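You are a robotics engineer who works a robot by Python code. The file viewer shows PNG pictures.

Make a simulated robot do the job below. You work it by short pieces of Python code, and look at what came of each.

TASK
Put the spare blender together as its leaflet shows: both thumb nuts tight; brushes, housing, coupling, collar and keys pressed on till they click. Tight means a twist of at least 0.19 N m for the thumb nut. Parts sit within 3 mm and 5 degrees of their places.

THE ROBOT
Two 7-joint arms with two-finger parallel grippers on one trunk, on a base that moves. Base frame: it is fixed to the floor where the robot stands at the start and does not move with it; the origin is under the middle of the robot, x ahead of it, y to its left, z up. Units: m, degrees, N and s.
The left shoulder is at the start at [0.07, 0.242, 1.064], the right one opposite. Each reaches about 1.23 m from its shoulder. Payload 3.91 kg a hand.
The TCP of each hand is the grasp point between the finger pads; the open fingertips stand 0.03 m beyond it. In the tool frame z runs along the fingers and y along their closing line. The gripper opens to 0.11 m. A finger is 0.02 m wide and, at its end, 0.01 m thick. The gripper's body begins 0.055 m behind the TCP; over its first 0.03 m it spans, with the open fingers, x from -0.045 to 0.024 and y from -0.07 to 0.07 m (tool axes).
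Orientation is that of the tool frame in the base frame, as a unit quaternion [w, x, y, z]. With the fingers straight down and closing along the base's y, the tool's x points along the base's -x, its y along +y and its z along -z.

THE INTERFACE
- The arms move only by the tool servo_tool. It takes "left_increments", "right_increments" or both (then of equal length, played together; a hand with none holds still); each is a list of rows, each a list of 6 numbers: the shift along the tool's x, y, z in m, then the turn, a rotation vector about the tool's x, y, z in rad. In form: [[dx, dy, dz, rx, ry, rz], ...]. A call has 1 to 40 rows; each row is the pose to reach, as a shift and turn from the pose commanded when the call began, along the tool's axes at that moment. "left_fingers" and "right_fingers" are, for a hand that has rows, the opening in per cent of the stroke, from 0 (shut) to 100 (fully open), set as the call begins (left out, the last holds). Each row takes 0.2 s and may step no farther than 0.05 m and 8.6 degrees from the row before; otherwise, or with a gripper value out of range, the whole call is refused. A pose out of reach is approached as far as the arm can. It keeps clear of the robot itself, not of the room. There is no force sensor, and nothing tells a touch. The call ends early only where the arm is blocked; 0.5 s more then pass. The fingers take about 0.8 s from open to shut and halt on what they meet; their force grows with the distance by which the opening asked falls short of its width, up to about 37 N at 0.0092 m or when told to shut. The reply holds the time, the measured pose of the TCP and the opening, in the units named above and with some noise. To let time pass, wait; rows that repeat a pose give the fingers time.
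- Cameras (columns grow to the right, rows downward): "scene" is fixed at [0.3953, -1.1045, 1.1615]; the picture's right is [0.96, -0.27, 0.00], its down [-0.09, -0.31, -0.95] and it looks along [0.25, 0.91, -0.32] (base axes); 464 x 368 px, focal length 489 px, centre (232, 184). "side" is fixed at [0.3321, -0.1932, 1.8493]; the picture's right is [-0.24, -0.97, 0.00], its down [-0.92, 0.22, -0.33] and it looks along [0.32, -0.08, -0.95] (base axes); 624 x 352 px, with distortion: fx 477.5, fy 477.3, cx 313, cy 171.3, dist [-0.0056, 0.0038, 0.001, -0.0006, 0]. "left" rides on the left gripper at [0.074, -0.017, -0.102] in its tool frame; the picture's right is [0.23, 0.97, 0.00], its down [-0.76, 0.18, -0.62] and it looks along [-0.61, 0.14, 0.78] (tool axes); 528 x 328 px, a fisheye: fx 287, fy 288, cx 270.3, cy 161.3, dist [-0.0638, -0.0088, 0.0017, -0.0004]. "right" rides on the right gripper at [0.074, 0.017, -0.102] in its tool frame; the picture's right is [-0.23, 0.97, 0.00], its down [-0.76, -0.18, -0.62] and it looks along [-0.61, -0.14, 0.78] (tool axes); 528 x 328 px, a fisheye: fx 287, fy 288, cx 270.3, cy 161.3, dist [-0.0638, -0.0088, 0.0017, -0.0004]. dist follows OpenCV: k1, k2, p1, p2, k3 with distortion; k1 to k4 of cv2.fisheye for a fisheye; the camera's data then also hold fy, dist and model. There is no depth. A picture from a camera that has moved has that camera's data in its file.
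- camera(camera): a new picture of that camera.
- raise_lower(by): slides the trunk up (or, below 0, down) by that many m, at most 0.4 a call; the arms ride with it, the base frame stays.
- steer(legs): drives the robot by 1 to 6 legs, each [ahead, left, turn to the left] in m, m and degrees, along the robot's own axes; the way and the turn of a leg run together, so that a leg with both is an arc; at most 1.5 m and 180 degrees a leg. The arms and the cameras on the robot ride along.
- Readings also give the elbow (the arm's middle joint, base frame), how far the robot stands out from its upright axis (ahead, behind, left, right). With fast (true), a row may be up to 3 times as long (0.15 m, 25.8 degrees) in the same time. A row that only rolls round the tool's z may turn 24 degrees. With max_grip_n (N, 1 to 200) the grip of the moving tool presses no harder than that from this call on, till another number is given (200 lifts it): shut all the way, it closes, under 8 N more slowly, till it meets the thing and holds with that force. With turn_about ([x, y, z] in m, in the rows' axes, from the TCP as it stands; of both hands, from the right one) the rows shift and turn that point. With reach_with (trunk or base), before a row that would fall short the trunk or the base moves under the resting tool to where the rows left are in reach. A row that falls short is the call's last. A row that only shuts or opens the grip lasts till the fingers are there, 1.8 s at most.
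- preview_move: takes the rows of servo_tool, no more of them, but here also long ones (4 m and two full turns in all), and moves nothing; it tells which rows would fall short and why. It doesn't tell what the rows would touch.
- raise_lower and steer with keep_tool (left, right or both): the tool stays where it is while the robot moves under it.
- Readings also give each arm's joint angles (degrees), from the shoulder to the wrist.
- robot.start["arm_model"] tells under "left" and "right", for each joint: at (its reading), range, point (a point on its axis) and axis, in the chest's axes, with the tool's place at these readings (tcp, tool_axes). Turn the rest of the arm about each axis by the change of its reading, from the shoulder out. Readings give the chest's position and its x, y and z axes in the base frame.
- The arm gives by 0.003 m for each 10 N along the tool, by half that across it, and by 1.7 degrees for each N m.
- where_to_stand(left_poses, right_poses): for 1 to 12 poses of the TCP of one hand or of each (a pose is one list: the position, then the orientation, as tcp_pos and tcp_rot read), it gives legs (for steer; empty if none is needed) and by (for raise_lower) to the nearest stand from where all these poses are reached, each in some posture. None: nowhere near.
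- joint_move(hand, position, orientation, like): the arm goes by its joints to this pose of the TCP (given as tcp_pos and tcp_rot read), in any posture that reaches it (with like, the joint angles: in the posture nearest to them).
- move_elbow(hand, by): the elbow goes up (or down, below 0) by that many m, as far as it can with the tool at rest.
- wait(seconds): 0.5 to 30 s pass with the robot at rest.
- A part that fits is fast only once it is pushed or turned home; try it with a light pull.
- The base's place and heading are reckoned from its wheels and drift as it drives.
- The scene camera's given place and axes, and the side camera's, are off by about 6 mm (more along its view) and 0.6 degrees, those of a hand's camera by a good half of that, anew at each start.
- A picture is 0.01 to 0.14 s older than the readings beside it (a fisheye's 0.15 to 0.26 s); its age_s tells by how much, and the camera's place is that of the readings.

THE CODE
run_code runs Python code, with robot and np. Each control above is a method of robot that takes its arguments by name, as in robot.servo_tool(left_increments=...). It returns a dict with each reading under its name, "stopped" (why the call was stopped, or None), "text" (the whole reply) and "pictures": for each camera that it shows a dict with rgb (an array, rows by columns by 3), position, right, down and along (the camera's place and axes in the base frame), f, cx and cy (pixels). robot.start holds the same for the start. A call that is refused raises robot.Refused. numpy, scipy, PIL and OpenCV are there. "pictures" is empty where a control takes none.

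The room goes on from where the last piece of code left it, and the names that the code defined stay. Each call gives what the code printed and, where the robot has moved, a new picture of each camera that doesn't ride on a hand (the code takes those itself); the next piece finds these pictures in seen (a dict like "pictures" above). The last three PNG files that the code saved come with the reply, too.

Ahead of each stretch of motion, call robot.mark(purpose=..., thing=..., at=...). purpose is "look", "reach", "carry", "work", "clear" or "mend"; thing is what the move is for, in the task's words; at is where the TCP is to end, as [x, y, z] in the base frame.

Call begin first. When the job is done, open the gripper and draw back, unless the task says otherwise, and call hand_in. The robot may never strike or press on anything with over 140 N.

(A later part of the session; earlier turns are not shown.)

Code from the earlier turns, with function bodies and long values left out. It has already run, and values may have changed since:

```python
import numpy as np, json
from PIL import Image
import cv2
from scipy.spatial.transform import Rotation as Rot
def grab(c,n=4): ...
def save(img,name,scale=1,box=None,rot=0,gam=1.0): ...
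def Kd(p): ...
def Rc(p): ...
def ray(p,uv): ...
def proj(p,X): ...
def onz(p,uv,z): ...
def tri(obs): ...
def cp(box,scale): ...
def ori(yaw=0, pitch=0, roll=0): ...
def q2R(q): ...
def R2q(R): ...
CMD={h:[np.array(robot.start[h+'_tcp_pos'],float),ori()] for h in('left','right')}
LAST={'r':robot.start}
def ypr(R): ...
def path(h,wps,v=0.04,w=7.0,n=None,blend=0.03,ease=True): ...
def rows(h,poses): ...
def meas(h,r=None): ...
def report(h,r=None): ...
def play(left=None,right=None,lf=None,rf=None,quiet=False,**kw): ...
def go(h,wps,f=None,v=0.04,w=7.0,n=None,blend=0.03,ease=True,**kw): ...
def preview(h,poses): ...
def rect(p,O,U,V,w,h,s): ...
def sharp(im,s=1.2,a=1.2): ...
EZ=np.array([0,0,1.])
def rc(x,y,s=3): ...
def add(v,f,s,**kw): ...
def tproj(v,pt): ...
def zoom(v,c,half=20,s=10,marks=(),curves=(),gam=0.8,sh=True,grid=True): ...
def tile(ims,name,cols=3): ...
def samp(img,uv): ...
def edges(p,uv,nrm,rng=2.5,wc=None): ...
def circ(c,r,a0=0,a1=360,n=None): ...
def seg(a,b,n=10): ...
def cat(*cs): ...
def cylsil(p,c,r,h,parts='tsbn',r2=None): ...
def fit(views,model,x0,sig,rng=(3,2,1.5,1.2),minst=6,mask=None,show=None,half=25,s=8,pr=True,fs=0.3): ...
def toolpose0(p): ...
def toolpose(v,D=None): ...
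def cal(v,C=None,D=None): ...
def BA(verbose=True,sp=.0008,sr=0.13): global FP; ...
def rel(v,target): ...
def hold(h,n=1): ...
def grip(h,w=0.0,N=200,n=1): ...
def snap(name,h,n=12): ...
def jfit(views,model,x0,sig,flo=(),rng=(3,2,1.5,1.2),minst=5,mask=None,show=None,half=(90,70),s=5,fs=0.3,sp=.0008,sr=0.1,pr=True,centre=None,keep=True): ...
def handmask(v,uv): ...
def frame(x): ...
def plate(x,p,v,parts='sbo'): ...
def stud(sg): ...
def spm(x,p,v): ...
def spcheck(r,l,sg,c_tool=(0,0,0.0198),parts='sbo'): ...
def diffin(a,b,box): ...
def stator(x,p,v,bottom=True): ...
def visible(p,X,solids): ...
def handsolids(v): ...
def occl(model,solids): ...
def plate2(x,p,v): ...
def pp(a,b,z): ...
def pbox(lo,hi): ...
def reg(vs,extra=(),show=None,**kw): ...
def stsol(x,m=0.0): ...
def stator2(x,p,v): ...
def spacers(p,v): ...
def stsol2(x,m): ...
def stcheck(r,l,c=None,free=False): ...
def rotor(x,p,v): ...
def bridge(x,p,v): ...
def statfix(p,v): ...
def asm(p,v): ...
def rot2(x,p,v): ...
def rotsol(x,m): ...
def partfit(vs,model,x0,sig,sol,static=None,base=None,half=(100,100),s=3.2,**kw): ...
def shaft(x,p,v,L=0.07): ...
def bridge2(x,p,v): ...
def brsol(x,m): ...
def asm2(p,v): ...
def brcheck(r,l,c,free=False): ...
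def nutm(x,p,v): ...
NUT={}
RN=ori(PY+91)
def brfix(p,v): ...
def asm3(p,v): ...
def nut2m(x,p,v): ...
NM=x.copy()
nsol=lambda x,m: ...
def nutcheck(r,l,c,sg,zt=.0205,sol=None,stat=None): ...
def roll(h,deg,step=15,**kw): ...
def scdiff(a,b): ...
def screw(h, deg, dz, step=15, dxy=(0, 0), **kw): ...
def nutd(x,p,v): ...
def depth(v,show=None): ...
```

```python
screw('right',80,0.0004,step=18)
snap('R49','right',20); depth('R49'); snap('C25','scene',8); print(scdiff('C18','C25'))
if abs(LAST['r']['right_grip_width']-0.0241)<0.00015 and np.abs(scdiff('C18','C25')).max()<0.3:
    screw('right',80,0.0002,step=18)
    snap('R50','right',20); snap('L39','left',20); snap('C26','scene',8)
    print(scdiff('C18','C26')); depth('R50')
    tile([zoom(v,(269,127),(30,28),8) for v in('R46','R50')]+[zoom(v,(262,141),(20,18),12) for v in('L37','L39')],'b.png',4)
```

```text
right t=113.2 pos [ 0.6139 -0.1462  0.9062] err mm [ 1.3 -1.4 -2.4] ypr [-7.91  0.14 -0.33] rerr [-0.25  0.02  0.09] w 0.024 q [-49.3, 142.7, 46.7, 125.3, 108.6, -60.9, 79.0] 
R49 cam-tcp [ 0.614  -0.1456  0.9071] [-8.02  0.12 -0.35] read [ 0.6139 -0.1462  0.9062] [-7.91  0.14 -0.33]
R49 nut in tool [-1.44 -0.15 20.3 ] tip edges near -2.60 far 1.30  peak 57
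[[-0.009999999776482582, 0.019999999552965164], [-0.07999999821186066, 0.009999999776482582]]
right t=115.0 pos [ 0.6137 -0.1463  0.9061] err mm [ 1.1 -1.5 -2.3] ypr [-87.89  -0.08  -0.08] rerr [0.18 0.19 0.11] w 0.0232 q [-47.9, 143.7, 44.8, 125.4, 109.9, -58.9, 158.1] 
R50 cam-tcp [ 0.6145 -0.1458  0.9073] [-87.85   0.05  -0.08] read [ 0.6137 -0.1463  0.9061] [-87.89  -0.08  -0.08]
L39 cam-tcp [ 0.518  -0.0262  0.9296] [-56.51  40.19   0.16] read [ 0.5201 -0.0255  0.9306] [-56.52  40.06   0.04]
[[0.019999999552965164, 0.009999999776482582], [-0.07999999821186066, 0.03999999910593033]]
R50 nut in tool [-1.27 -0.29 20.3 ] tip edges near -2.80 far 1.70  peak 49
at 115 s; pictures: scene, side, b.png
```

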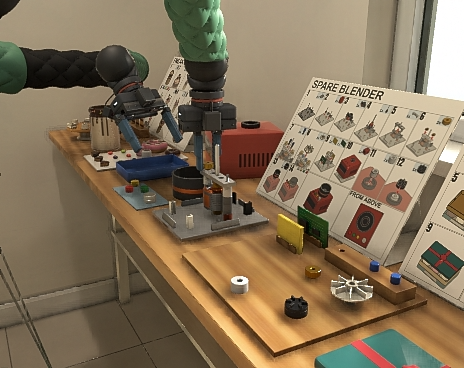

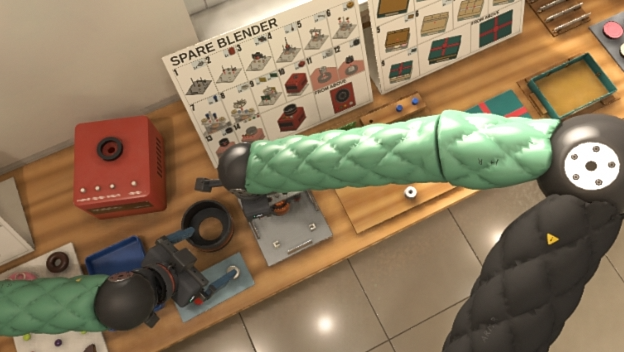

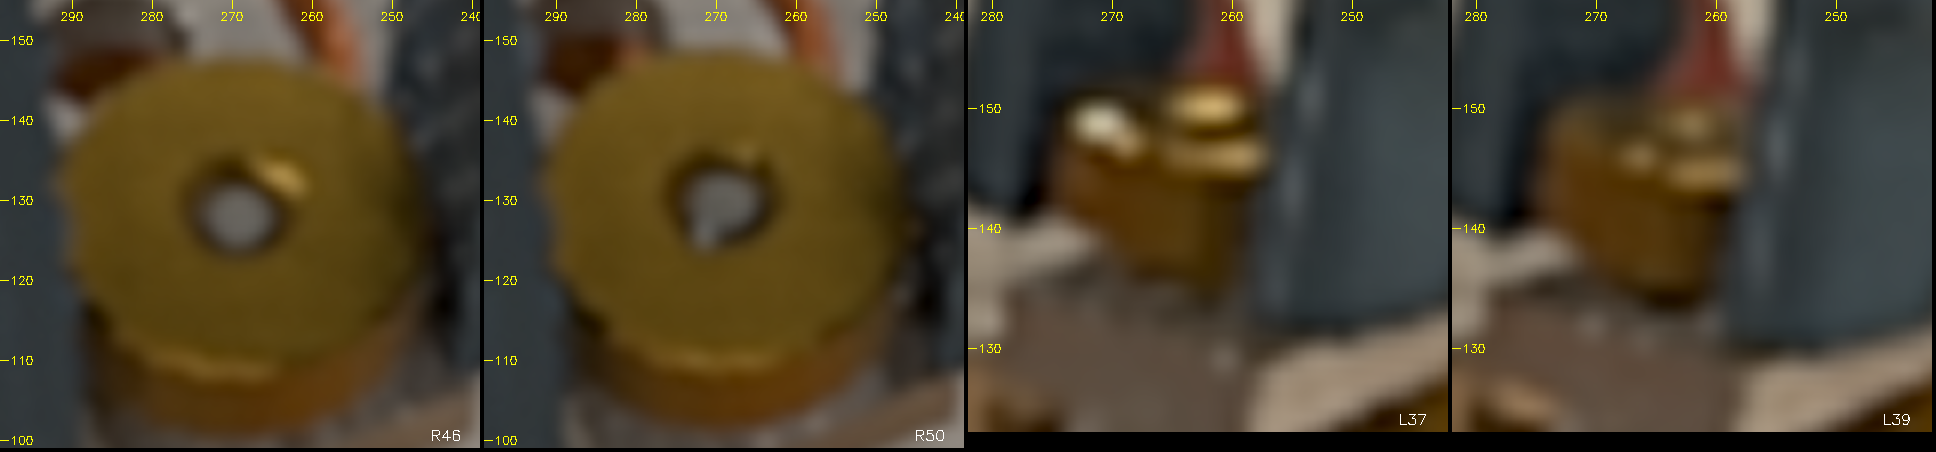

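```python
def lag(h='right'):
    p=grab(h,1); t,R=toolpose0(p); Rm=meas(h)[1]
    f=lambda R:np.degrees(Rot.from_matrix(R@CMD[h][1].T).as_rotvec())[2]
    return round(f(R),2),round(f(Rm),2)
print('before release',lag())
grip('right',0.032,13); print('released',lag())
screw('right',-126,-0.0005,step=23.7); print(lag())
grip('right',0,24); print(lag())
snap('R51','right',20)
for i in range(2):
    roll('right',14,step=7)
    snap('C27','scene',6); print(i,'lag',lag(),'plate',scdiff('C18','C27'))
snap('R52','right',20)
tile([zoom(v,(269,127),(34,32),9) for v in('R51','R52')],'b.png',2)
```

```text
before release (np.float64(0.15), np.float64(0.11))
right t=115.6 pos [ 0.6137 -0.146   0.907 ] err mm [ 1.1 -1.2 -1.4] ypr [-87.89   0.08  -0.08] rerr [0.02 0.19 0.11] w 0.0325 q [-47.9, 143.7, 44.8, 125.3, 110.0, -59.0, 158.0] 
released (np.float64(0.08), np.float64(0.11))
right t=117.3 pos [ 0.6143 -0.1466  0.9065] err mm [ 1.7 -1.8 -2.4] ypr [38.17  0.15  0.07] rerr [0.25 0.04 0.17] w 0.0325 q [-57.7, 137.4, 57.1, 125.5, 103.6, -69.0, 35.4] 
(np.float64(0.26), np.float64(0.17))
right t=118.2 pos [ 0.6143 -0.1465  0.906 ] err mm [ 1.7 -1.7 -2.9] ypr [37.81  0.04  0.11] rerr [ 0.21  0.15 -0.19] w 0.0238 q [-57.6, 137.4, 57.0, 125.4, 103.8, -69.0, 35.7] 
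(np.float64(-0.21), np.float64(-0.19))
R51 cam-tcp [ 0.6134 -0.1457  0.9064] [37.79  0.09  0.07] read [ 0.6143 -0.1465  0.906 ] [37.81  0.04  0.11]
right t=119.0 pos [ 0.6138 -0.1455  0.9062] err mm [ 1.2 -0.7 -2.7] ypr [23.9  -0.11  0.02] rerr [ 0.08  0.22 -0.1 ] w 0.0238 q [-56.9, 137.8, 56.0, 125.4, 104.1, -68.2, 49.5] 
0 lag (np.float64(-0.09), np.float64(-0.1)) plate [[-0.029999999329447746, 0.03999999910593033], [0.009999999776482582, -0.019999999552965164]]
right t=119.7 pos [ 0.6138 -0.1454  0.9062] err mm [ 1.2 -0.6 -2.7] ypr [ 9.98 -0.11  0.01] rerr [ 0.09  0.23 -0.02] w 0.0238 q [-55.8, 138.3, 54.8, 125.4, 104.8, -67.3, 63.1] 
1 lag (np.float64(0.07), np.float64(-0.02)) plate [[-0.03999999910593033, 0.05000000074505806], [-0.07000000029802322, 0.03999999910593033]]
R52 cam-tcp [ 0.6136 -0.1473  0.9071] [10.07  0.01  0.07] read [ 0.6138 -0.1454  0.9062] [ 9.98 -0.11  0.01]
at 120 s; pictures: scene, side, b.png
```

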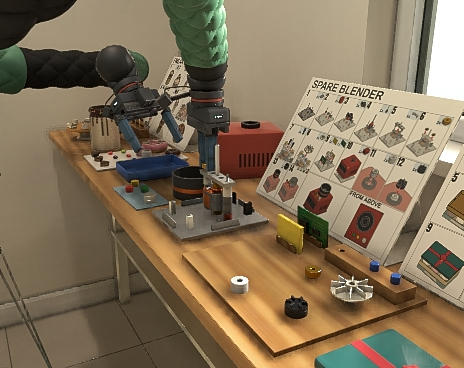

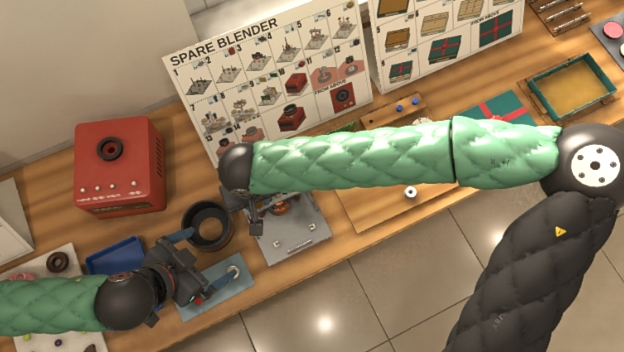

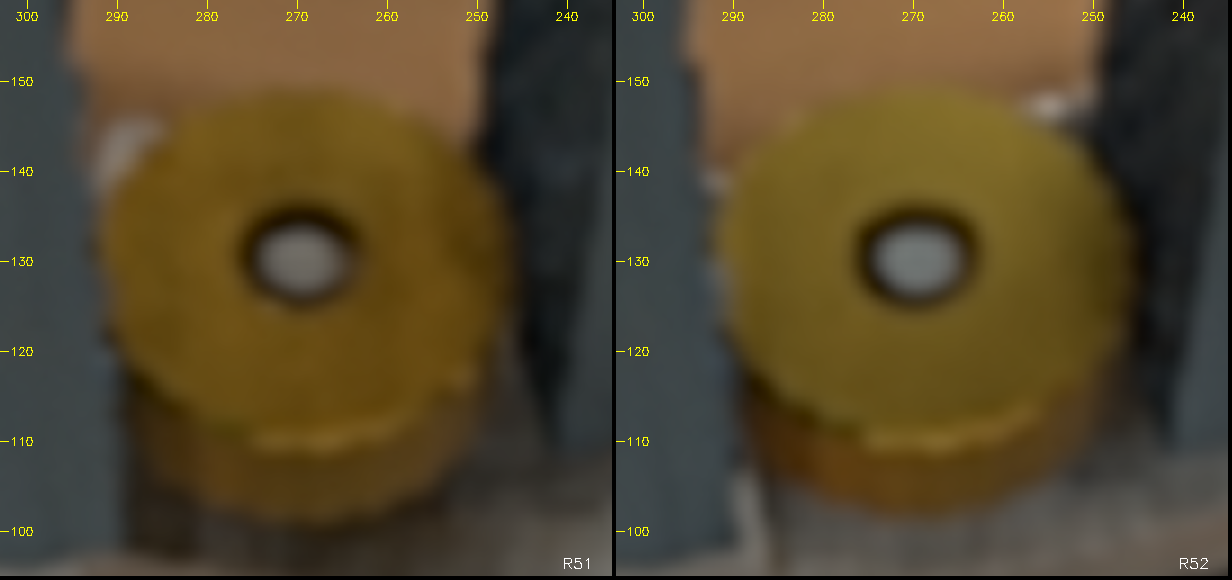

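```python
for i in range(5):
    roll('right',16,step=8)
    snap('C27','scene',6); l=lag(); d=scdiff('C18','C27'); w=LAST['r']['right_grip_width']; print(i,'lag',l,'plate',d,w)
    if np.mean(l)>0.55 or np.abs(d).max()>0.4 or abs(w-0.0238)>0.00025: break
snap('R53','right',20); depth('R52'); depth('R53')
tile([zoom(v,(269,127),(34,32),9) for v in('R52','R53')],'b.png',2)
```

```text
right t=120.5 pos [ 0.6137 -0.1452  0.9062] err mm [ 1.1 -0.4 -2.7] ypr [-6.07  0.23  0.01] rerr [ 0.09 -0.12 -0.07] w 0.0238 q [-54.7, 139.0, 53.5, 125.5, 105.1, -66.3, 79.1] 
0 lag (np.float64(-0.14), np.float64(-0.07)) plate [[-0.07999999821186066, 0.05999999865889549], [0.019999999552965164, 0.019999999552965164]] 0.0238
right t=121.3 pos [ 0.6138 -0.145   0.9061] err mm [ 1.2 -0.2 -2.8] ypr [-22.26  -0.     0.  ] rerr [ 0.1   0.11 -0.26] w 0.0238 q [-53.1, 139.9, 51.5, 125.4, 106.2, -64.7, 94.5] 
1 lag (np.float64(-0.13), np.float64(-0.26)) plate [[-0.03999999910593033, -0.009999999776482582], [-0.07999999821186066, 0.03999999910593033]] 0.0238
right t=122.0 pos [ 0.6123 -0.144   0.9078] err mm [-0.3  0.8 -1.1] ypr [-38.17  -0.11  -0.04] rerr [ 0.14  0.22 -0.17] w 0.0238 q [-52.0, 140.6, 50.1, 125.4, 106.9, -63.5, 110.2] 
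2 lag (np.float64(-0.18), np.float64(-0.17)) plate [[-0.019999999552965164, 0.019999999552965164], [-0.09000000357627869, 0.009999999776482582]] 0.0238
right t=122.9 pos [ 0.6124 -0.1439  0.9078] err mm [-0.2  0.9 -1.1] ypr [-54.1    0.1    0.05] rerr [ 0.05  0.01 -0.1 ] w 0.0238 q [-50.8, 141.5, 48.6, 125.5, 107.5, -62.2, 125.8] 
3 lag (np.float64(-0.13), np.float64(-0.1)) plate [[-0.03999999910593033, 0.05999999865889549], [-0.07000000029802322, 0.03999999910593033]] 0.0238
right t=123.8 pos [ 0.6126 -0.1438  0.9077] err mm [ 0.   1.  -1.2] ypr [-70.05   0.07  -0.09] rerr [ 0.01  0.18 -0.05] w 0.0238 q [-49.6, 142.5, 47.0, 125.4, 108.5, -60.9, 141.1] 
4 lag (np.float64(-0.11), np.float64(-0.05)) plate [[0.009999999776482582, -0.029999999329447746], [-0.14000000059604645, 0.019999999552965164]] 0.0238
R53 cam-tcp [ 0.6135 -0.1462  0.9062] [-70.11   0.15  -0.17] read [ 0.6126 -0.1438  0.9077] [-70.05   0.07  -0.09]
R52 nut in tool [-1.33 -0.34 20.3 ] tip edges near -2.10 far 1.80  peak 67
R53 nut in tool [-1.51 -0.15 20.3 ] tip edges near -2.70 far 1.90  peak 45
at 124 s; pictures: scene, side, b.png
```

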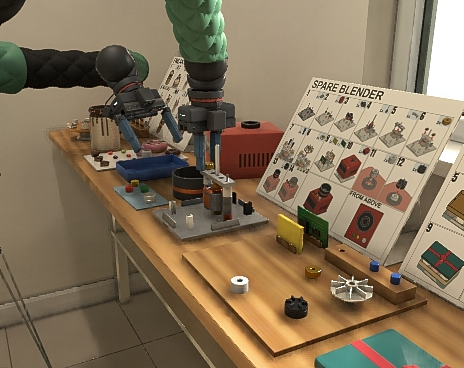

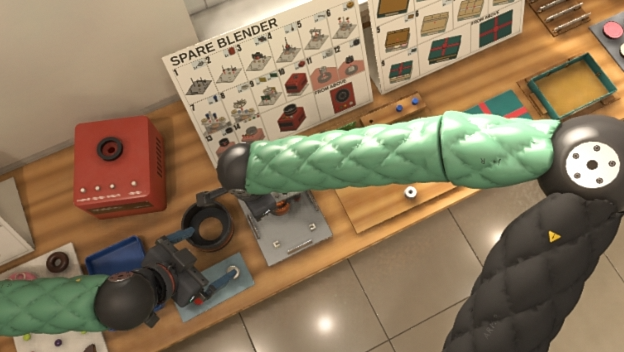

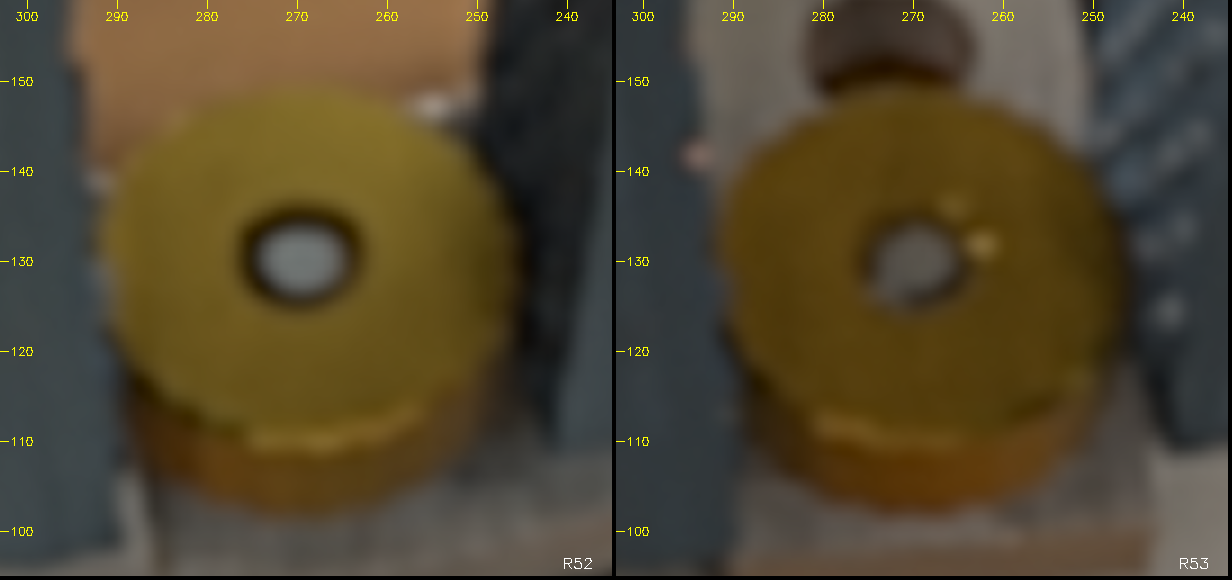

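```python
import matplotlib; matplotlib.use('Agg'); import matplotlib.pyplot as plt
def knurl(v):
    t,R=toolpose(v); x=jfit([v],nutd,np.r_[t+R@[-.001,0,.0203],.0119,.0095],[.002,.002,0,0,0],pr=False,minst=2.5,rng=(3,2,1.5))
    p=cal(v); c=x[:3]; ya=ypr(R)[0]+180; out=[]
    for z,a0,a1 in((0,130,230),(-.0095,-55,55),(0,-55,55)):
        X,T=circ(c+[0,0,z],.0119,ya-13+a0,ya-13+a1,101); uv=proj(p,X); tg=proj(p,X+1e-4*T)-uv; tg/=np.linalg.norm(tg,axis=1)[:,None]
        off,st=edges(p,uv,np.c_[-tg[:,1],tg[:,0]],1.5); out.append(off)
    X,T=circ(c+[0,0,-.005],.0119,ya-13-55,ya-13+55,101); out.append(np.mean([samp(p['rgb'],proj(p,X+[0,0,dz])).sum(1) for dz in np.linspace(-.002,.002,7)],0))
    return out
try:
    fig,ax=plt.subplots(4,1,figsize=(12,12))
    for v in('R47','R48','R49','R50','R51','R52','R53'):
        k=knurl(v)
        for i in range(4):
            y=k[i]-np.polyval(np.polyfit(np.arange(101),k[i],4),np.arange(101)); ax[i].plot(y/(1 if i<3 else 10)+0.6*(int(v[1:])-47),label=v)
    ax[0].legend(); fig.savefig('a.png',dpi=90)
except Exception as e: print(e)
snap('L40','left',30)
tile([zoom(v,(264,140),(20,18),12) for v in('L28','L33','L34','L37','L39','L40')],'b.png',3)
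```

```text
Traceback (most recent call last):
  File "code71", line 2, in <module>
    import matplotlib; matplotlib.use('Agg'); import matplotlib.pyplot as plt
    ^^^^^^^^^^^^^^^^^
ModuleNotFoundError: No module named 'matplotlib'
at 124 s; pictures: none, as the robot has not moved
```

```python
def knurl(v):
    t,R=toolpose(v); x=jfit([v],nutd,np.r_[t+R@[-.001,0,.0203],.0119,.0095],[.002,.002,0,0,0],pr=False,minst=2.5,rng=(3,2,1.5))
    p=cal(v); c=x[:3]; ya=ypr(R)[0]+180; out=[]
    for z,a0,a1 in((0,130,230),(-.0095,-55,55),(0,-55,55)):
        X,T=circ(c+[0,0,z],.0119,ya-13+a0,ya-13+a1,101); uv=proj(p,X); tg=proj(p,X+1e-4*T)-uv; tg/=np.linalg.norm(tg,axis=1)[:,None]
        off,st=edges(p,uv,np.c_[-tg[:,1],tg[:,0]],1.5); out.append(off)
    X,T=circ(c+[0,0,-.005],.0119,ya-13-55,ya-13+55,101); out.append(np.mean([samp(p['rgb'],proj(p,X+[0,0,dz])).sum(1) for dz in np.linspace(-.002,.002,7)],0))
    return out
def kplot(vs,name='a.png'):
    im=np.full((110*len(vs)+40,1700,3),255,np.uint8)
    for j,v in enumerate(vs):
        k=knurl(v); cv2.putText(im,v,(2,30+110*j),0,.5,(0,0,0),1)
        for i in range(4):
            y=k[i]-np.polyval(np.polyfit(np.arange(101),k[i],5),np.arange(101)); y=np.clip(y*(120 if i<3 else 10),-54,54)
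            cv2.polylines(im,[np.c_[40+i*415+np.arange(101)*4,70+110*j-y].astype(np.int32)],False,[(200,0,0),(0,140,0),(0,0,220),(0,0,0)][i],1)
    for i in range(4):
        for a in range(0,101,20): cv2.line(im,(40+i*415+a*4,0),(40+i*415+a*4,im.shape[0]),(210,210,210),1)
    Image.fromarray(im).save(name)
kplot(['R44','R45','R46','R47','R48','R49','R50','R51','R52','R53'])
snap('L40','left',30)
tile([zoom(v,(264,140),(20,18),12) for v in('L28','L33','L34','L37','L39','L40')],'b.png',3)
```

```text
L40 cam-tcp [ 0.5181 -0.0262  0.9295] [-56.52  40.18   0.14] read [ 0.5202 -0.0255  0.9305] [-56.52  40.06   0.04]
at 124 s; pictures: a.png, b.png
```

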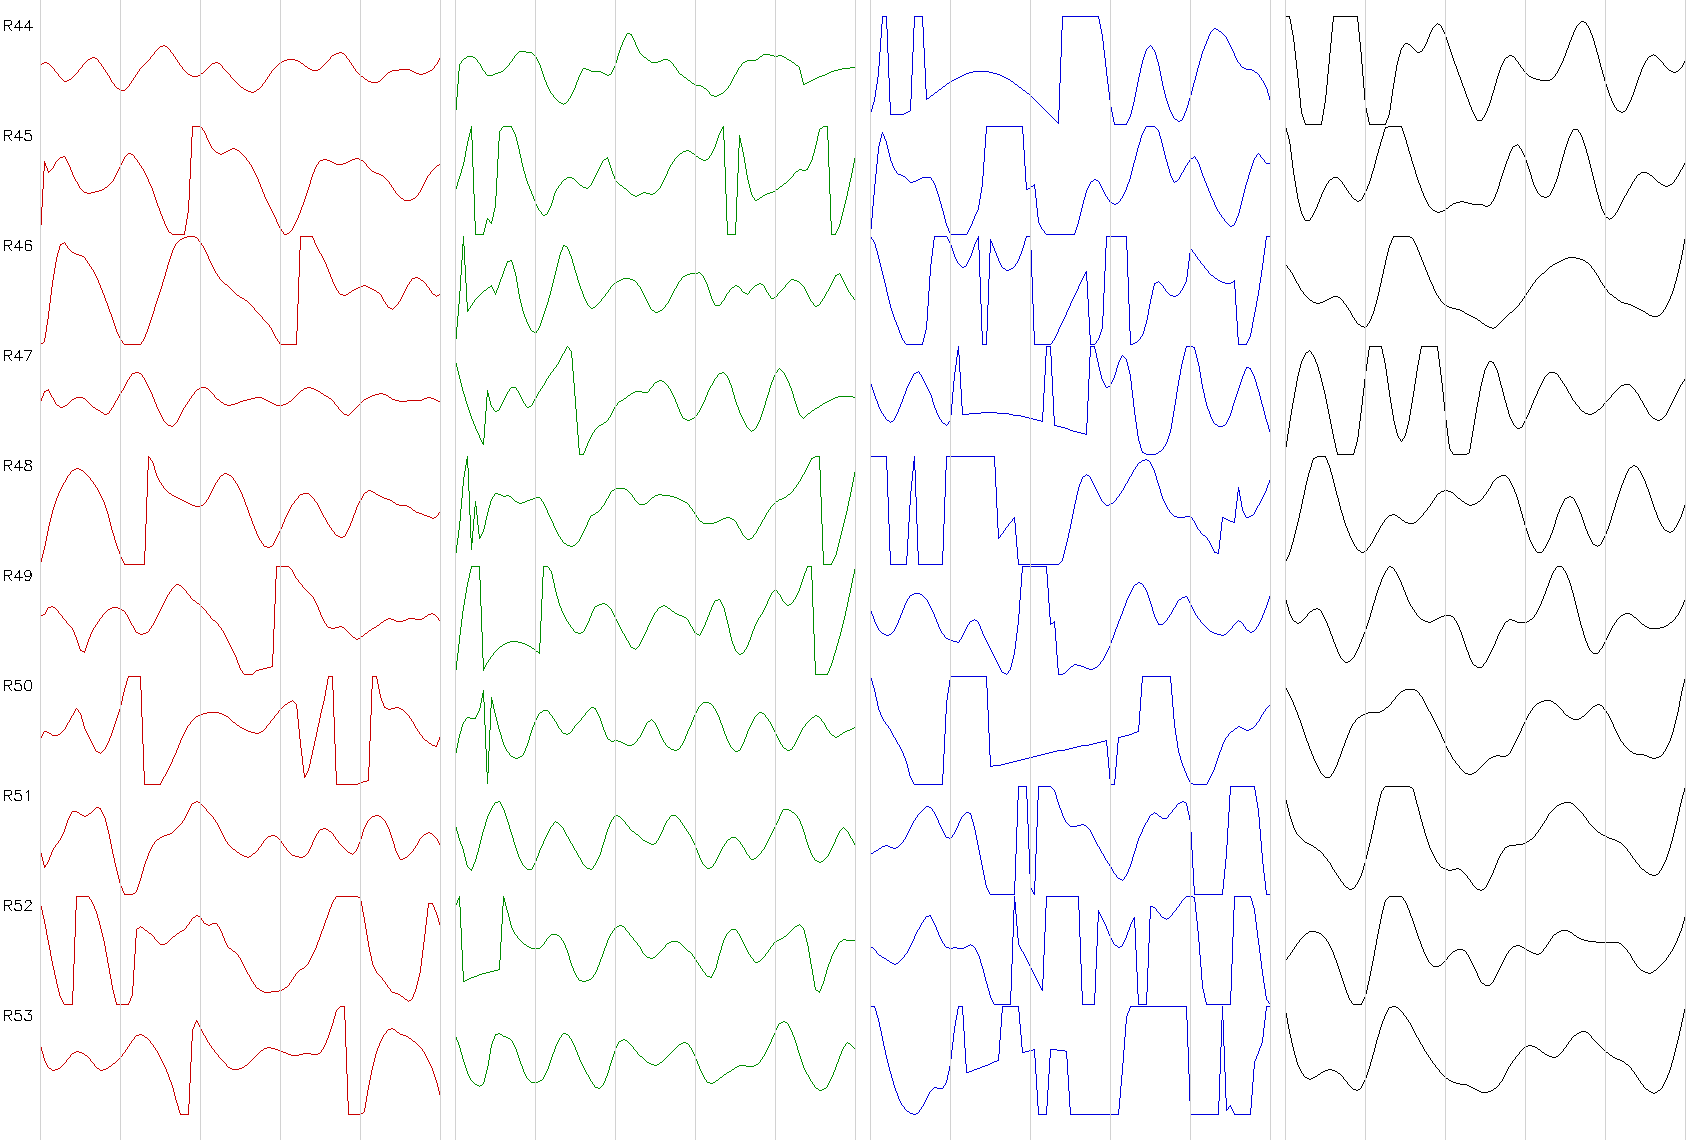

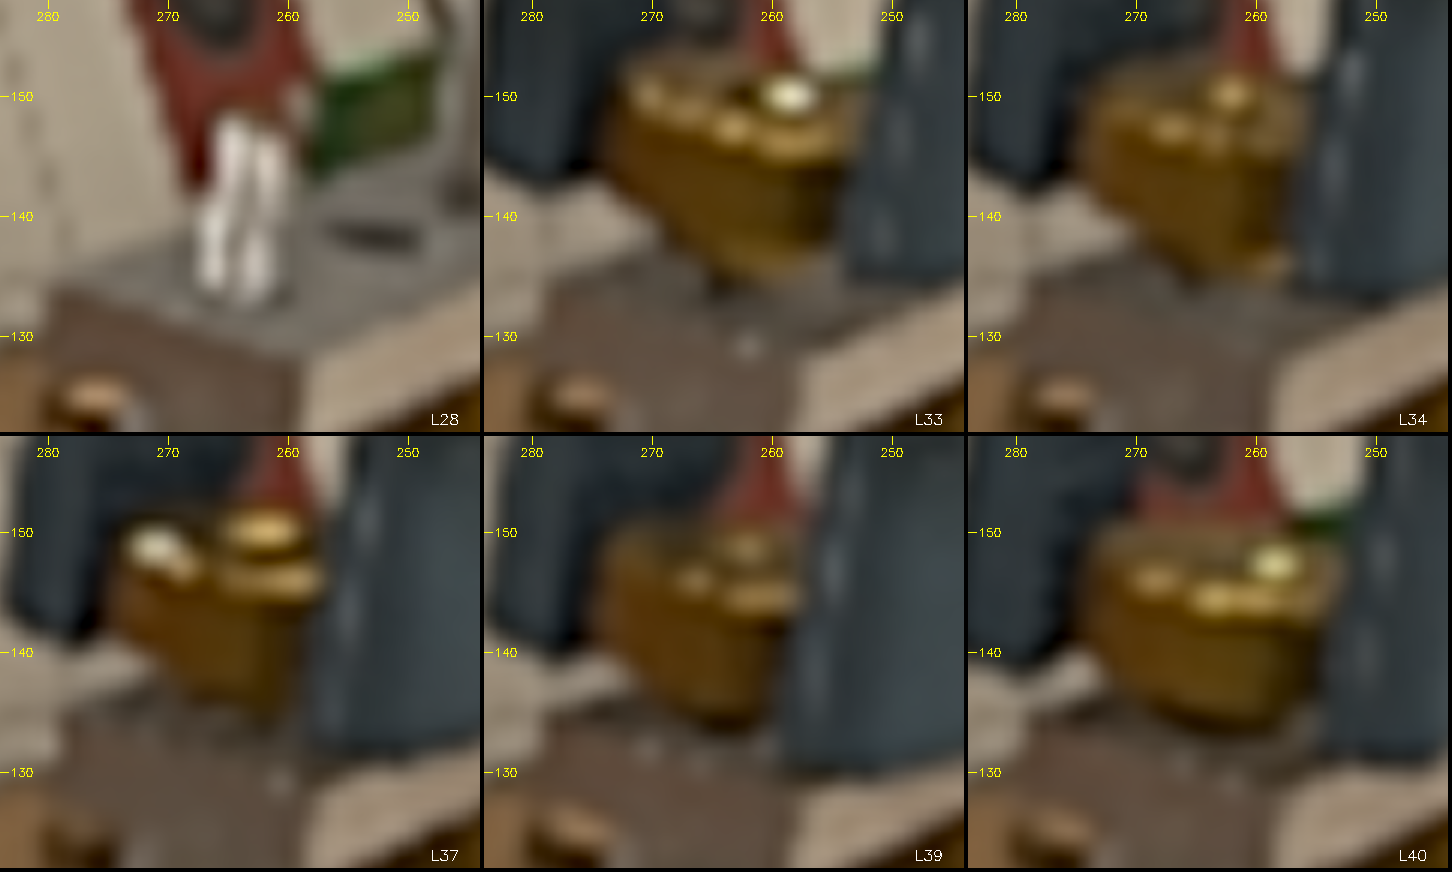

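```python
def tighten(n,deg,w0=None,ref='C18',lim=0.45):
    for i in range(n):
        roll('right',deg,step=15,quiet=True)
        snap('Cx','scene',6); l=lag(); d=scdiff(ref,'Cx'); w=LAST['r']['right_grip_width']; q=LAST['r']['right_joint angles'][6]
        print(i,'q7',q,'lag',float(l[0]),float(l[1]),'plate',np.round(d,2).tolist(),w,'z err',round((meas('right')[0][2]-CMD['right'][0][2])*1e3,1))
        if np.mean(l)>lim or np.abs(d).max()>0.4 or LAST['r']['stopped']: return True
        if q+deg>168: break
    return False
done=tighten(1,24)
if not done:
    grip('right',0.032,22,quiet=True) if 0 else grip('right',0.032,22)
    screw('right',-240,-0.0003,step=23.7)
    grip('right',0,22)
    snap('R54','right',20)
    done=tighten(5,30)
snap('R55','right',20); snap('L41','left',20); depth('R55')
kplot(['R53','R54','R55'])
```

```text
0 q7 164.3 lag 0.04 -0.05 plate [[-0.05, 0.01], [0.01, -0.0]] 0.0238 z err -1.2
right t=125.3 pos [ 0.6126 -0.1443  0.9082] err mm [ 0.   0.5 -0.7] ypr [-94.05   0.16   0.01] rerr [-0.06  0.12 -0.05] w 0.0322 q [-47.7, 143.7, 44.8, 125.4, 109.9, -59.0, 164.2] 
right t=128.0 pos [ 0.6144 -0.1459  0.9077] err mm [ 1.8 -1.1 -1.5] ypr [146.03  -0.     0.  ] rerr [0.1  0.11 0.03] w 0.0322 q [-61.2, 136.0, 61.1, 125.4, 102.1, -72.1, -71.8] 
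right t=128.8 pos [ 0.6141 -0.1461  0.9069] err mm [ 1.5 -1.3 -2.3] ypr [146.17  -0.19  -0.18] rerr [ 0.14 -0.14  0.17] w 0.0233 q [-61.2, 136.0, 61.0, 125.5, 101.7, -71.9, -71.5] 
R54 cam-tcp [ 0.6129 -0.1462  0.907 ] [146.07  -0.3   -0.04] read [ 0.6141 -0.1461  0.9069] [146.17  -0.19  -0.18]
0 q7 -42.7 lag -0.05 -0.11 plate [[0.02, 0.09], [-0.11, 0.02]] 0.0233 z err -2.6
1 q7 -13.6 lag 0.13 0.11 plate [[0.02, 0.07], [-0.11, 0.07]] 0.0233 z err -2.7
2 q7 15.9 lag -0.1 -0.21 plate [[-0.0, 0.06], [-0.11, 0.04]] 0.0232 z err -2.7
3 q7 44.9 lag -0.05 -0.23 plate [[-0.02, -0.06], [-0.06, -0.0]] 0.0232 z err -2.8
4 q7 74.8 lag 0.28 -0.01 plate [[-0.04, 0.01], [-0.12, -0.0]] 0.0232 z err -2.1
R55 cam-tcp [ 0.6139 -0.1462  0.9071] [-3.72  0.07 -0.14] read [ 0.6132 -0.1455  0.9071] [-4.01  0.01 -0.23]
L41 cam-tcp [ 0.5179 -0.0261  0.9296] [-56.53  40.19   0.15] read [ 0.52   -0.0254  0.9306] [-56.52  40.06   0.04]
R55 nut in tool [-0.47 -0.5  20.3 ] tip edges near -1.80 far 2.20  peak 64
at 133 s; pictures: scene, side, a.png
```

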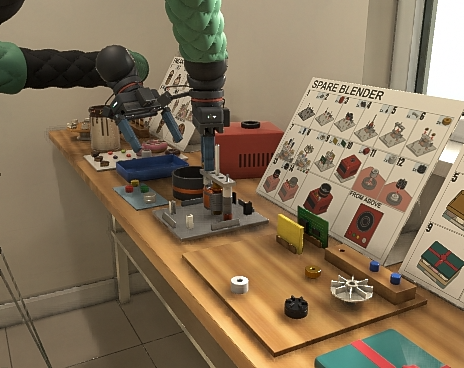

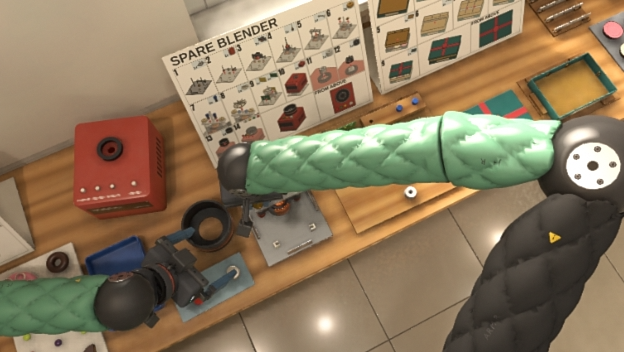

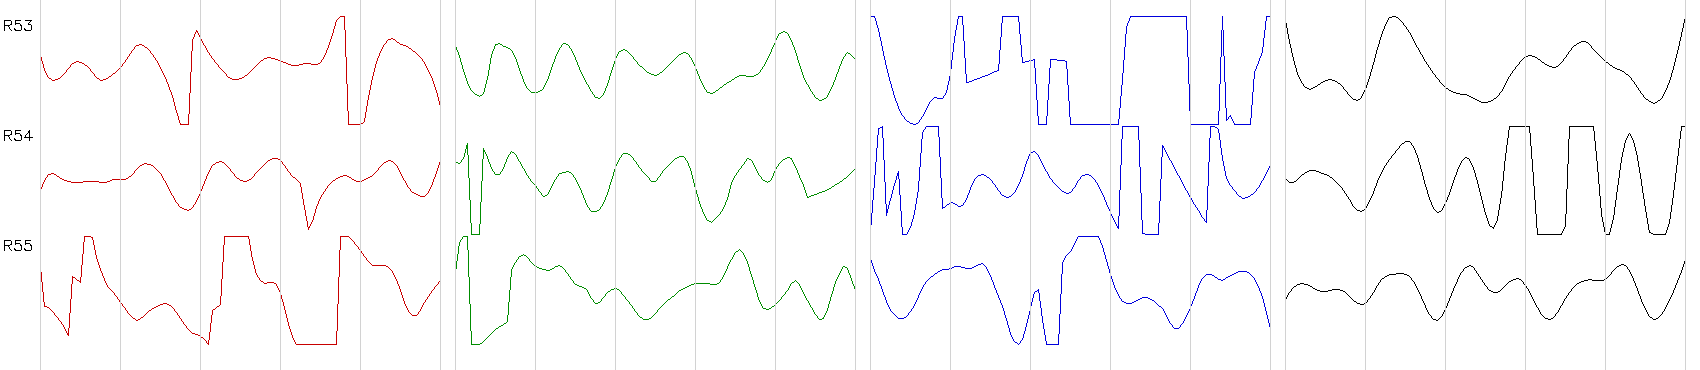

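```python
done=tighten(3,30)
snap('R56','right',20); snap('L42','left',20); depth('R56')
tile([zoom(v,(264,140),(20,18),12) for v in('L39','L40','L42')]+[zoom(v,(269,129),(30,27),8) for v in('R50','R55','R56')],'b.png',3)
```

```text
0 q7 105.1 lag -0.05 -0.19 plate [[-0.03, -0.0], [-0.11, 0.06]] 0.0232 z err -2.1
1 q7 134.6 lag 0.2 0.15 plate [[-0.02, -0.03], [-0.1, 0.02]] 0.0232 z err -2.2
2 q7 163.9 lag -0.17 -0.3 plate [[-0.03, 0.02], [-0.03, 0.07]] 0.0232 z err -2.3
R56 cam-tcp [ 0.6137 -0.146   0.9073] [-94.17   0.17   0.08] read [ 0.6133 -0.1454  0.9069] [-94.3    0.16   0.17]
L42 cam-tcp [ 0.518  -0.0262  0.9296] [-56.51  40.19   0.16] read [ 0.5201 -0.0255  0.9306] [-56.52  40.06   0.04]
R56 nut in tool [-0.46  0.02 20.3 ] tip edges near -2.50 far 2.50  peak 45
at 136 s; pictures: scene, side, b.png
```

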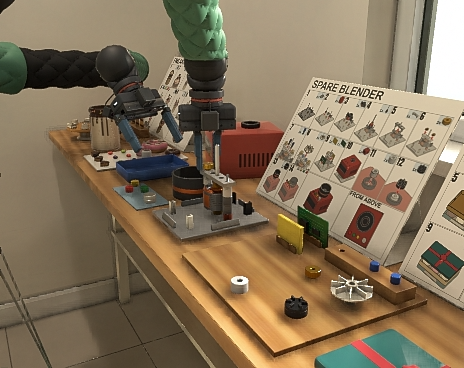

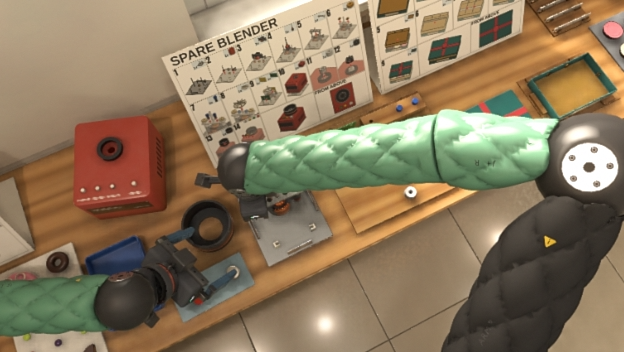

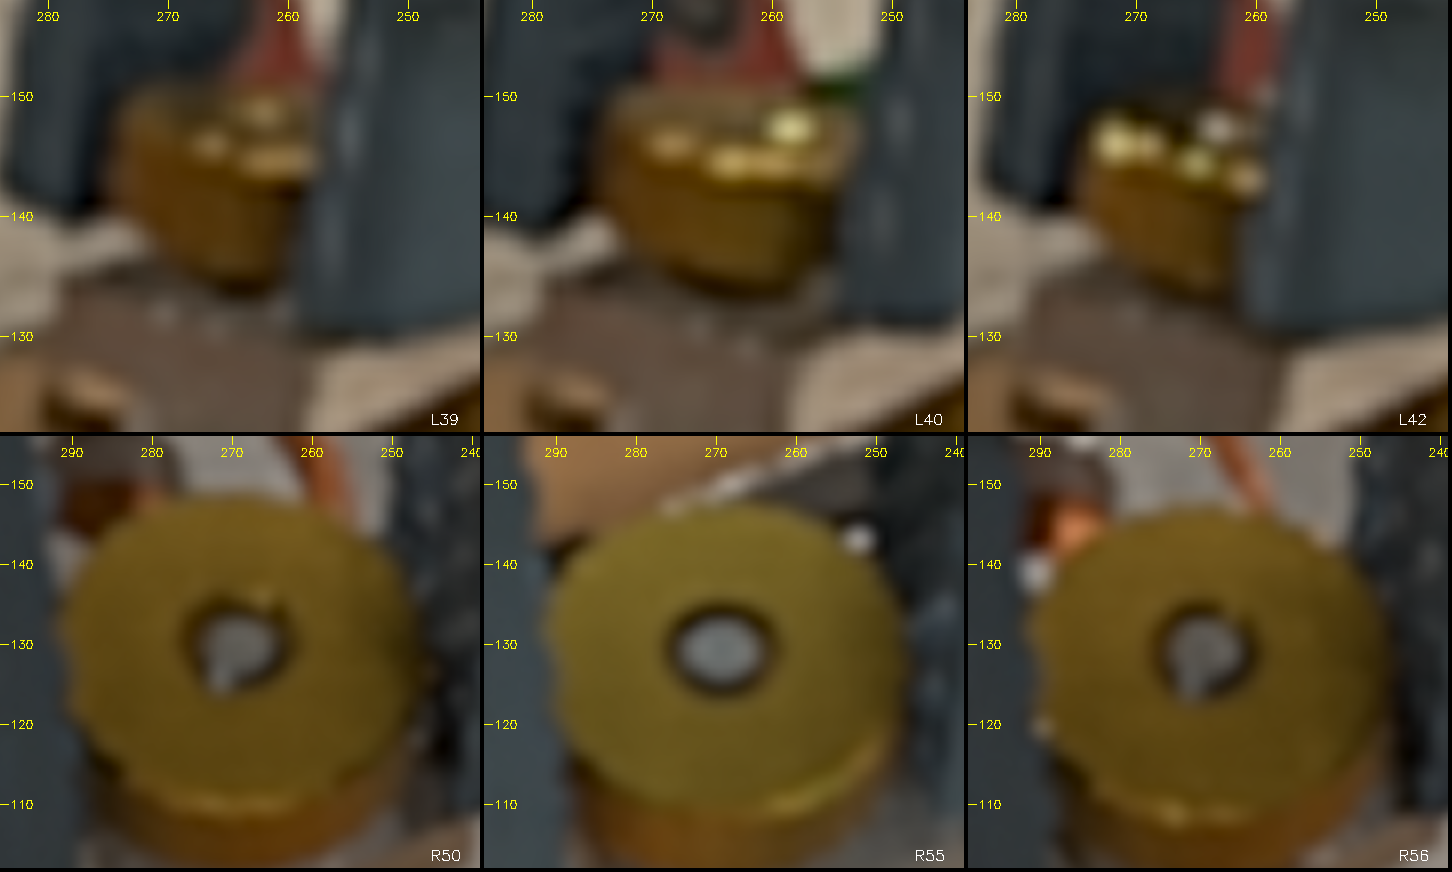

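```python
grip('right',0.032,22)
screw('right',-285,-0.0002,step=23.7)
grip('right',0,22)
snap('R57','right',20)
done=tighten(9,30)
snap('R58','right',20); snap('L43','left',20); depth('R58'); print(done)
```

```text
right t=136.3 pos [ 0.6138 -0.1454  0.9085] err mm [ 1.2 -0.6 -0.7] ypr [-94.3    0.16   0.17] rerr [-0.07 -0.05 -0.3 ] w 0.032 q [-46.5, 144.7, 43.3, 125.4, 110.9, -57.7, 163.8] 
right t=139.4 pos [ 0.614  -0.1452  0.9084] err mm [ 1.4 -0.4 -1. ] ypr [-168.86    0.13    0.1 ] rerr [-0.02  0.21  0.14] w 0.032 q [-62.2, 135.6, 62.8, 125.4, 101.9, -73.5, -116.7] 
right t=140.3 pos [ 0.614  -0.1454  0.908 ] err mm [ 1.4 -0.6 -1.4] ypr [-168.98   -0.21    0.25] rerr [-0.11 -0.14  0.02] w 0.023 q [-62.1, 135.5, 62.7, 125.5, 101.6, -73.3, -116.3] 
R57 cam-tcp [ 0.6133 -0.1468  0.909 ] [-168.89   -0.07    0.23] read [ 0.614  -0.1454  0.908 ] [-168.98   -0.21    0.25]
0 q7 -88.0 lag 0.05 0.0 plate [[-0.04, 0.02], [-0.07, 0.09]] 0.0229 z err -2.5
1 q7 -58.8 lag 0.03 -0.03 plate [[0.01, 0.02], [-0.08, 0.05]] 0.0229 z err -2.5
2 q7 -29.9 lag 0.05 0.03 plate [[0.03, -0.03], [-0.15, 0.03]] 0.0229 z err -2.6
3 q7 0.2 lag -0.08 -0.12 plate [[0.03, -0.01], [-0.09, 0.04]] 0.0229 z err -2.7
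4 q7 29.9 lag 0.45 0.33 plate [[0.02, 0.03], [-0.07, 0.02]] 0.023 z err -1.6
5 q7 60.6 lag -0.02 -0.09 plate [[-0.03, 0.03], [-0.11, 0.05]] 0.0238 z err -1.1
6 q7 90.3 lag 0.01 -0.11 plate [[-0.05, 0.05], [-0.05, 0.09]] 0.0241 z err -1.6
7 q7 120.3 lag 0.19 0.07 plate [[0.01, 0.02], [-0.1, 0.07]] 0.0241 z err -1.9
8 q7 149.1 lag 0.44 0.36 plate [[0.0, -0.0], [-0.12, 0.06]] 0.0234 z err -2.1
R58 cam-tcp [ 0.615  -0.1472  0.9087] [-78.56   0.21   0.08] read [ 0.614  -0.1444  0.9073] [-78.64   0.25   0.06]
L43 cam-tcp [ 0.518  -0.0261  0.9296] [-56.51  40.19   0.15] read [ 0.5201 -0.0254  0.9306] [-56.52  40.06   0.04]
R58 nut in tool [ 0.03  0.28 20.3 ] tip edges near -2.30 far 2.50  peak 49
False
at 149 s; pictures: scene, side
```

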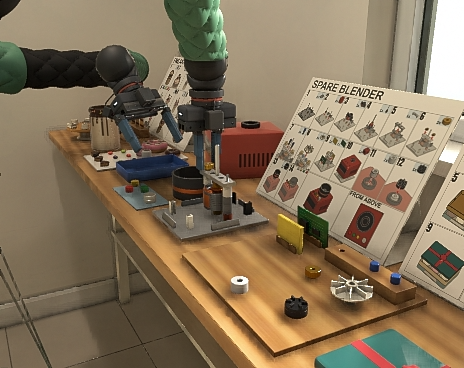

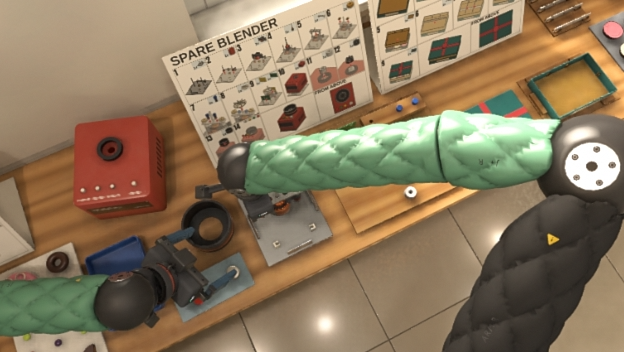

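```python
for i in range(2):
    roll('right',8,step=4,max_grip_n=32,rf=0.0); print('lag',lag())
snap('Cx','scene',6); print(scdiff('C18','Cx'))
```

```text
right t=149.2 pos [ 0.6141 -0.1445  0.9074] err mm [ 1.5  0.3 -2. ] ypr [-86.6  -0.    0. ] rerr [0.1  0.11 0.4 ] w 0.0239 q [-47.2, 144.1, 44.1, 125.4, 110.4, -58.4, 156.4] 
lag (np.float64(0.43), np.float64(0.4))
right t=150.0 pos [ 0.6141 -0.1445  0.9074] err mm [ 1.5  0.3 -2. ] ypr [-95.11  -0.     0.  ] rerr [ 0.1   0.11 -0.11] w 0.0237 q [-46.6, 144.7, 43.3, 125.3, 111.0, -57.7, 164.5] 
lag (np.float64(-0.04), np.float64(-0.11))
[[-0.029999999329447746, -0.019999999552965164], [-0.03999999910593033, 0.05000000074505806]]
at 150 s; pictures: scene, side
```

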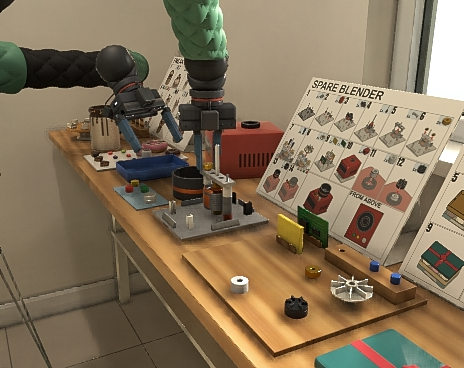

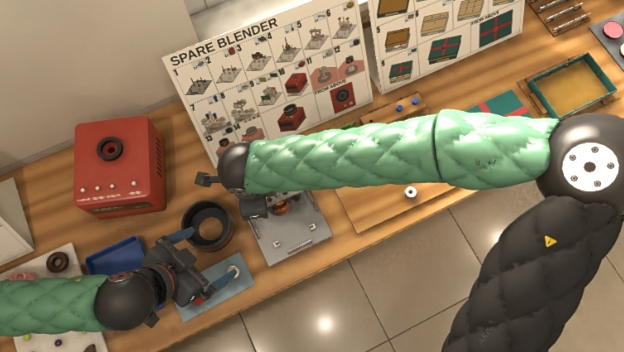

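```python
p0=CMD['right'][0].copy()
robot.mark(purpose='clear',thing='thumb nut',at=list(p0+[0,0,0.08]))
grip('right',0.036,200)
t=np.array([NUT['nut2'][0],NUT['nut2'][1],0.8218])-[0.0005,-0.0014,-0.0010]
robot.mark(purpose='reach',thing='thumb nut',at=list(t))
ps=path('right',[(p0+[0,0,0.04],ori(-95)),(p0+[0,0,0.08],ori(-75)),((0.655,-0.30,0.985),ori(10)),(t+[0,0,0.085],ori(96)),(t+[0,0,0.04],RN),(t,RN)],blend=0.02,v=0.035,w=8.3)
preview('right',ps); play(right=ps)
snap('R59','right'); snap('L44','left',20); snap('C28','scene',12)
ims=[]
x=jfit(['R59'],nut2m,np.r_[NUT['nut2'][:2],.801,NM[3:]],[.002,.002,0,0,0,0],mask=handmask,show=ims,half=(80,70),s=5,rng=(4,3,2,1.5))
t,R=toolpose('R59'); print('in tool',R.T@(x[:3]-t))
ims.append(zoom('L44',(250,140),(40,35),10)); tile(ims,'a.png',2)
```

```text
right t=150.8 pos [ 0.6138 -0.1448  0.9077] err mm [ 1.2  0.  -1.7] ypr [-95.11   0.15   0.33] rerr [-0.08 -0.21 -0.11] w 0.0357 q [-46.4, 144.7, 43.2, 125.5, 110.6, -57.5, 164.9] 
right hand would fall short: row 25, 26, 27, 28, 29 (row 25: joint 2, 7 at its end (1 is at the shoulder); short by 0.005 m and 111.0 degrees; another posture of the arm reaches the last pose; with reach_with the robot looks for a place from which the rows are in reach)
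right t=157.1 pos [ 0.7027 -0.4795  0.8209] err mm [ 0.4 -0.8 -1.9] ypr [103.4    0.25   0.05] rerr [ 0.23  0.11 -0.22] w 0.0357 q [-52.1, 116.7, 36.2, 108.4, 99.9, -67.1, -67.9] 
R59 cam-tcp [ 0.7022 -0.4803  0.8207] [103.35   0.22  -0.04] read [ 0.7027 -0.4795  0.8209] [103.4    0.25   0.05]
L44 cam-tcp [ 0.5193 -0.0271  0.9292] [-56.72  40.08   0.18] read [ 0.5189 -0.0256  0.9301] [-56.72  40.08   0.11]
fit [0.70244, -0.48052, 0.801, 0.01196, 0.00933, 0.00349] sd [0.07, 0.08] [('R59', 66, 0.18)]
in tool [ 0.0004 -0.0001  0.0197]
at 157 s; pictures: scene, side, a.png
```

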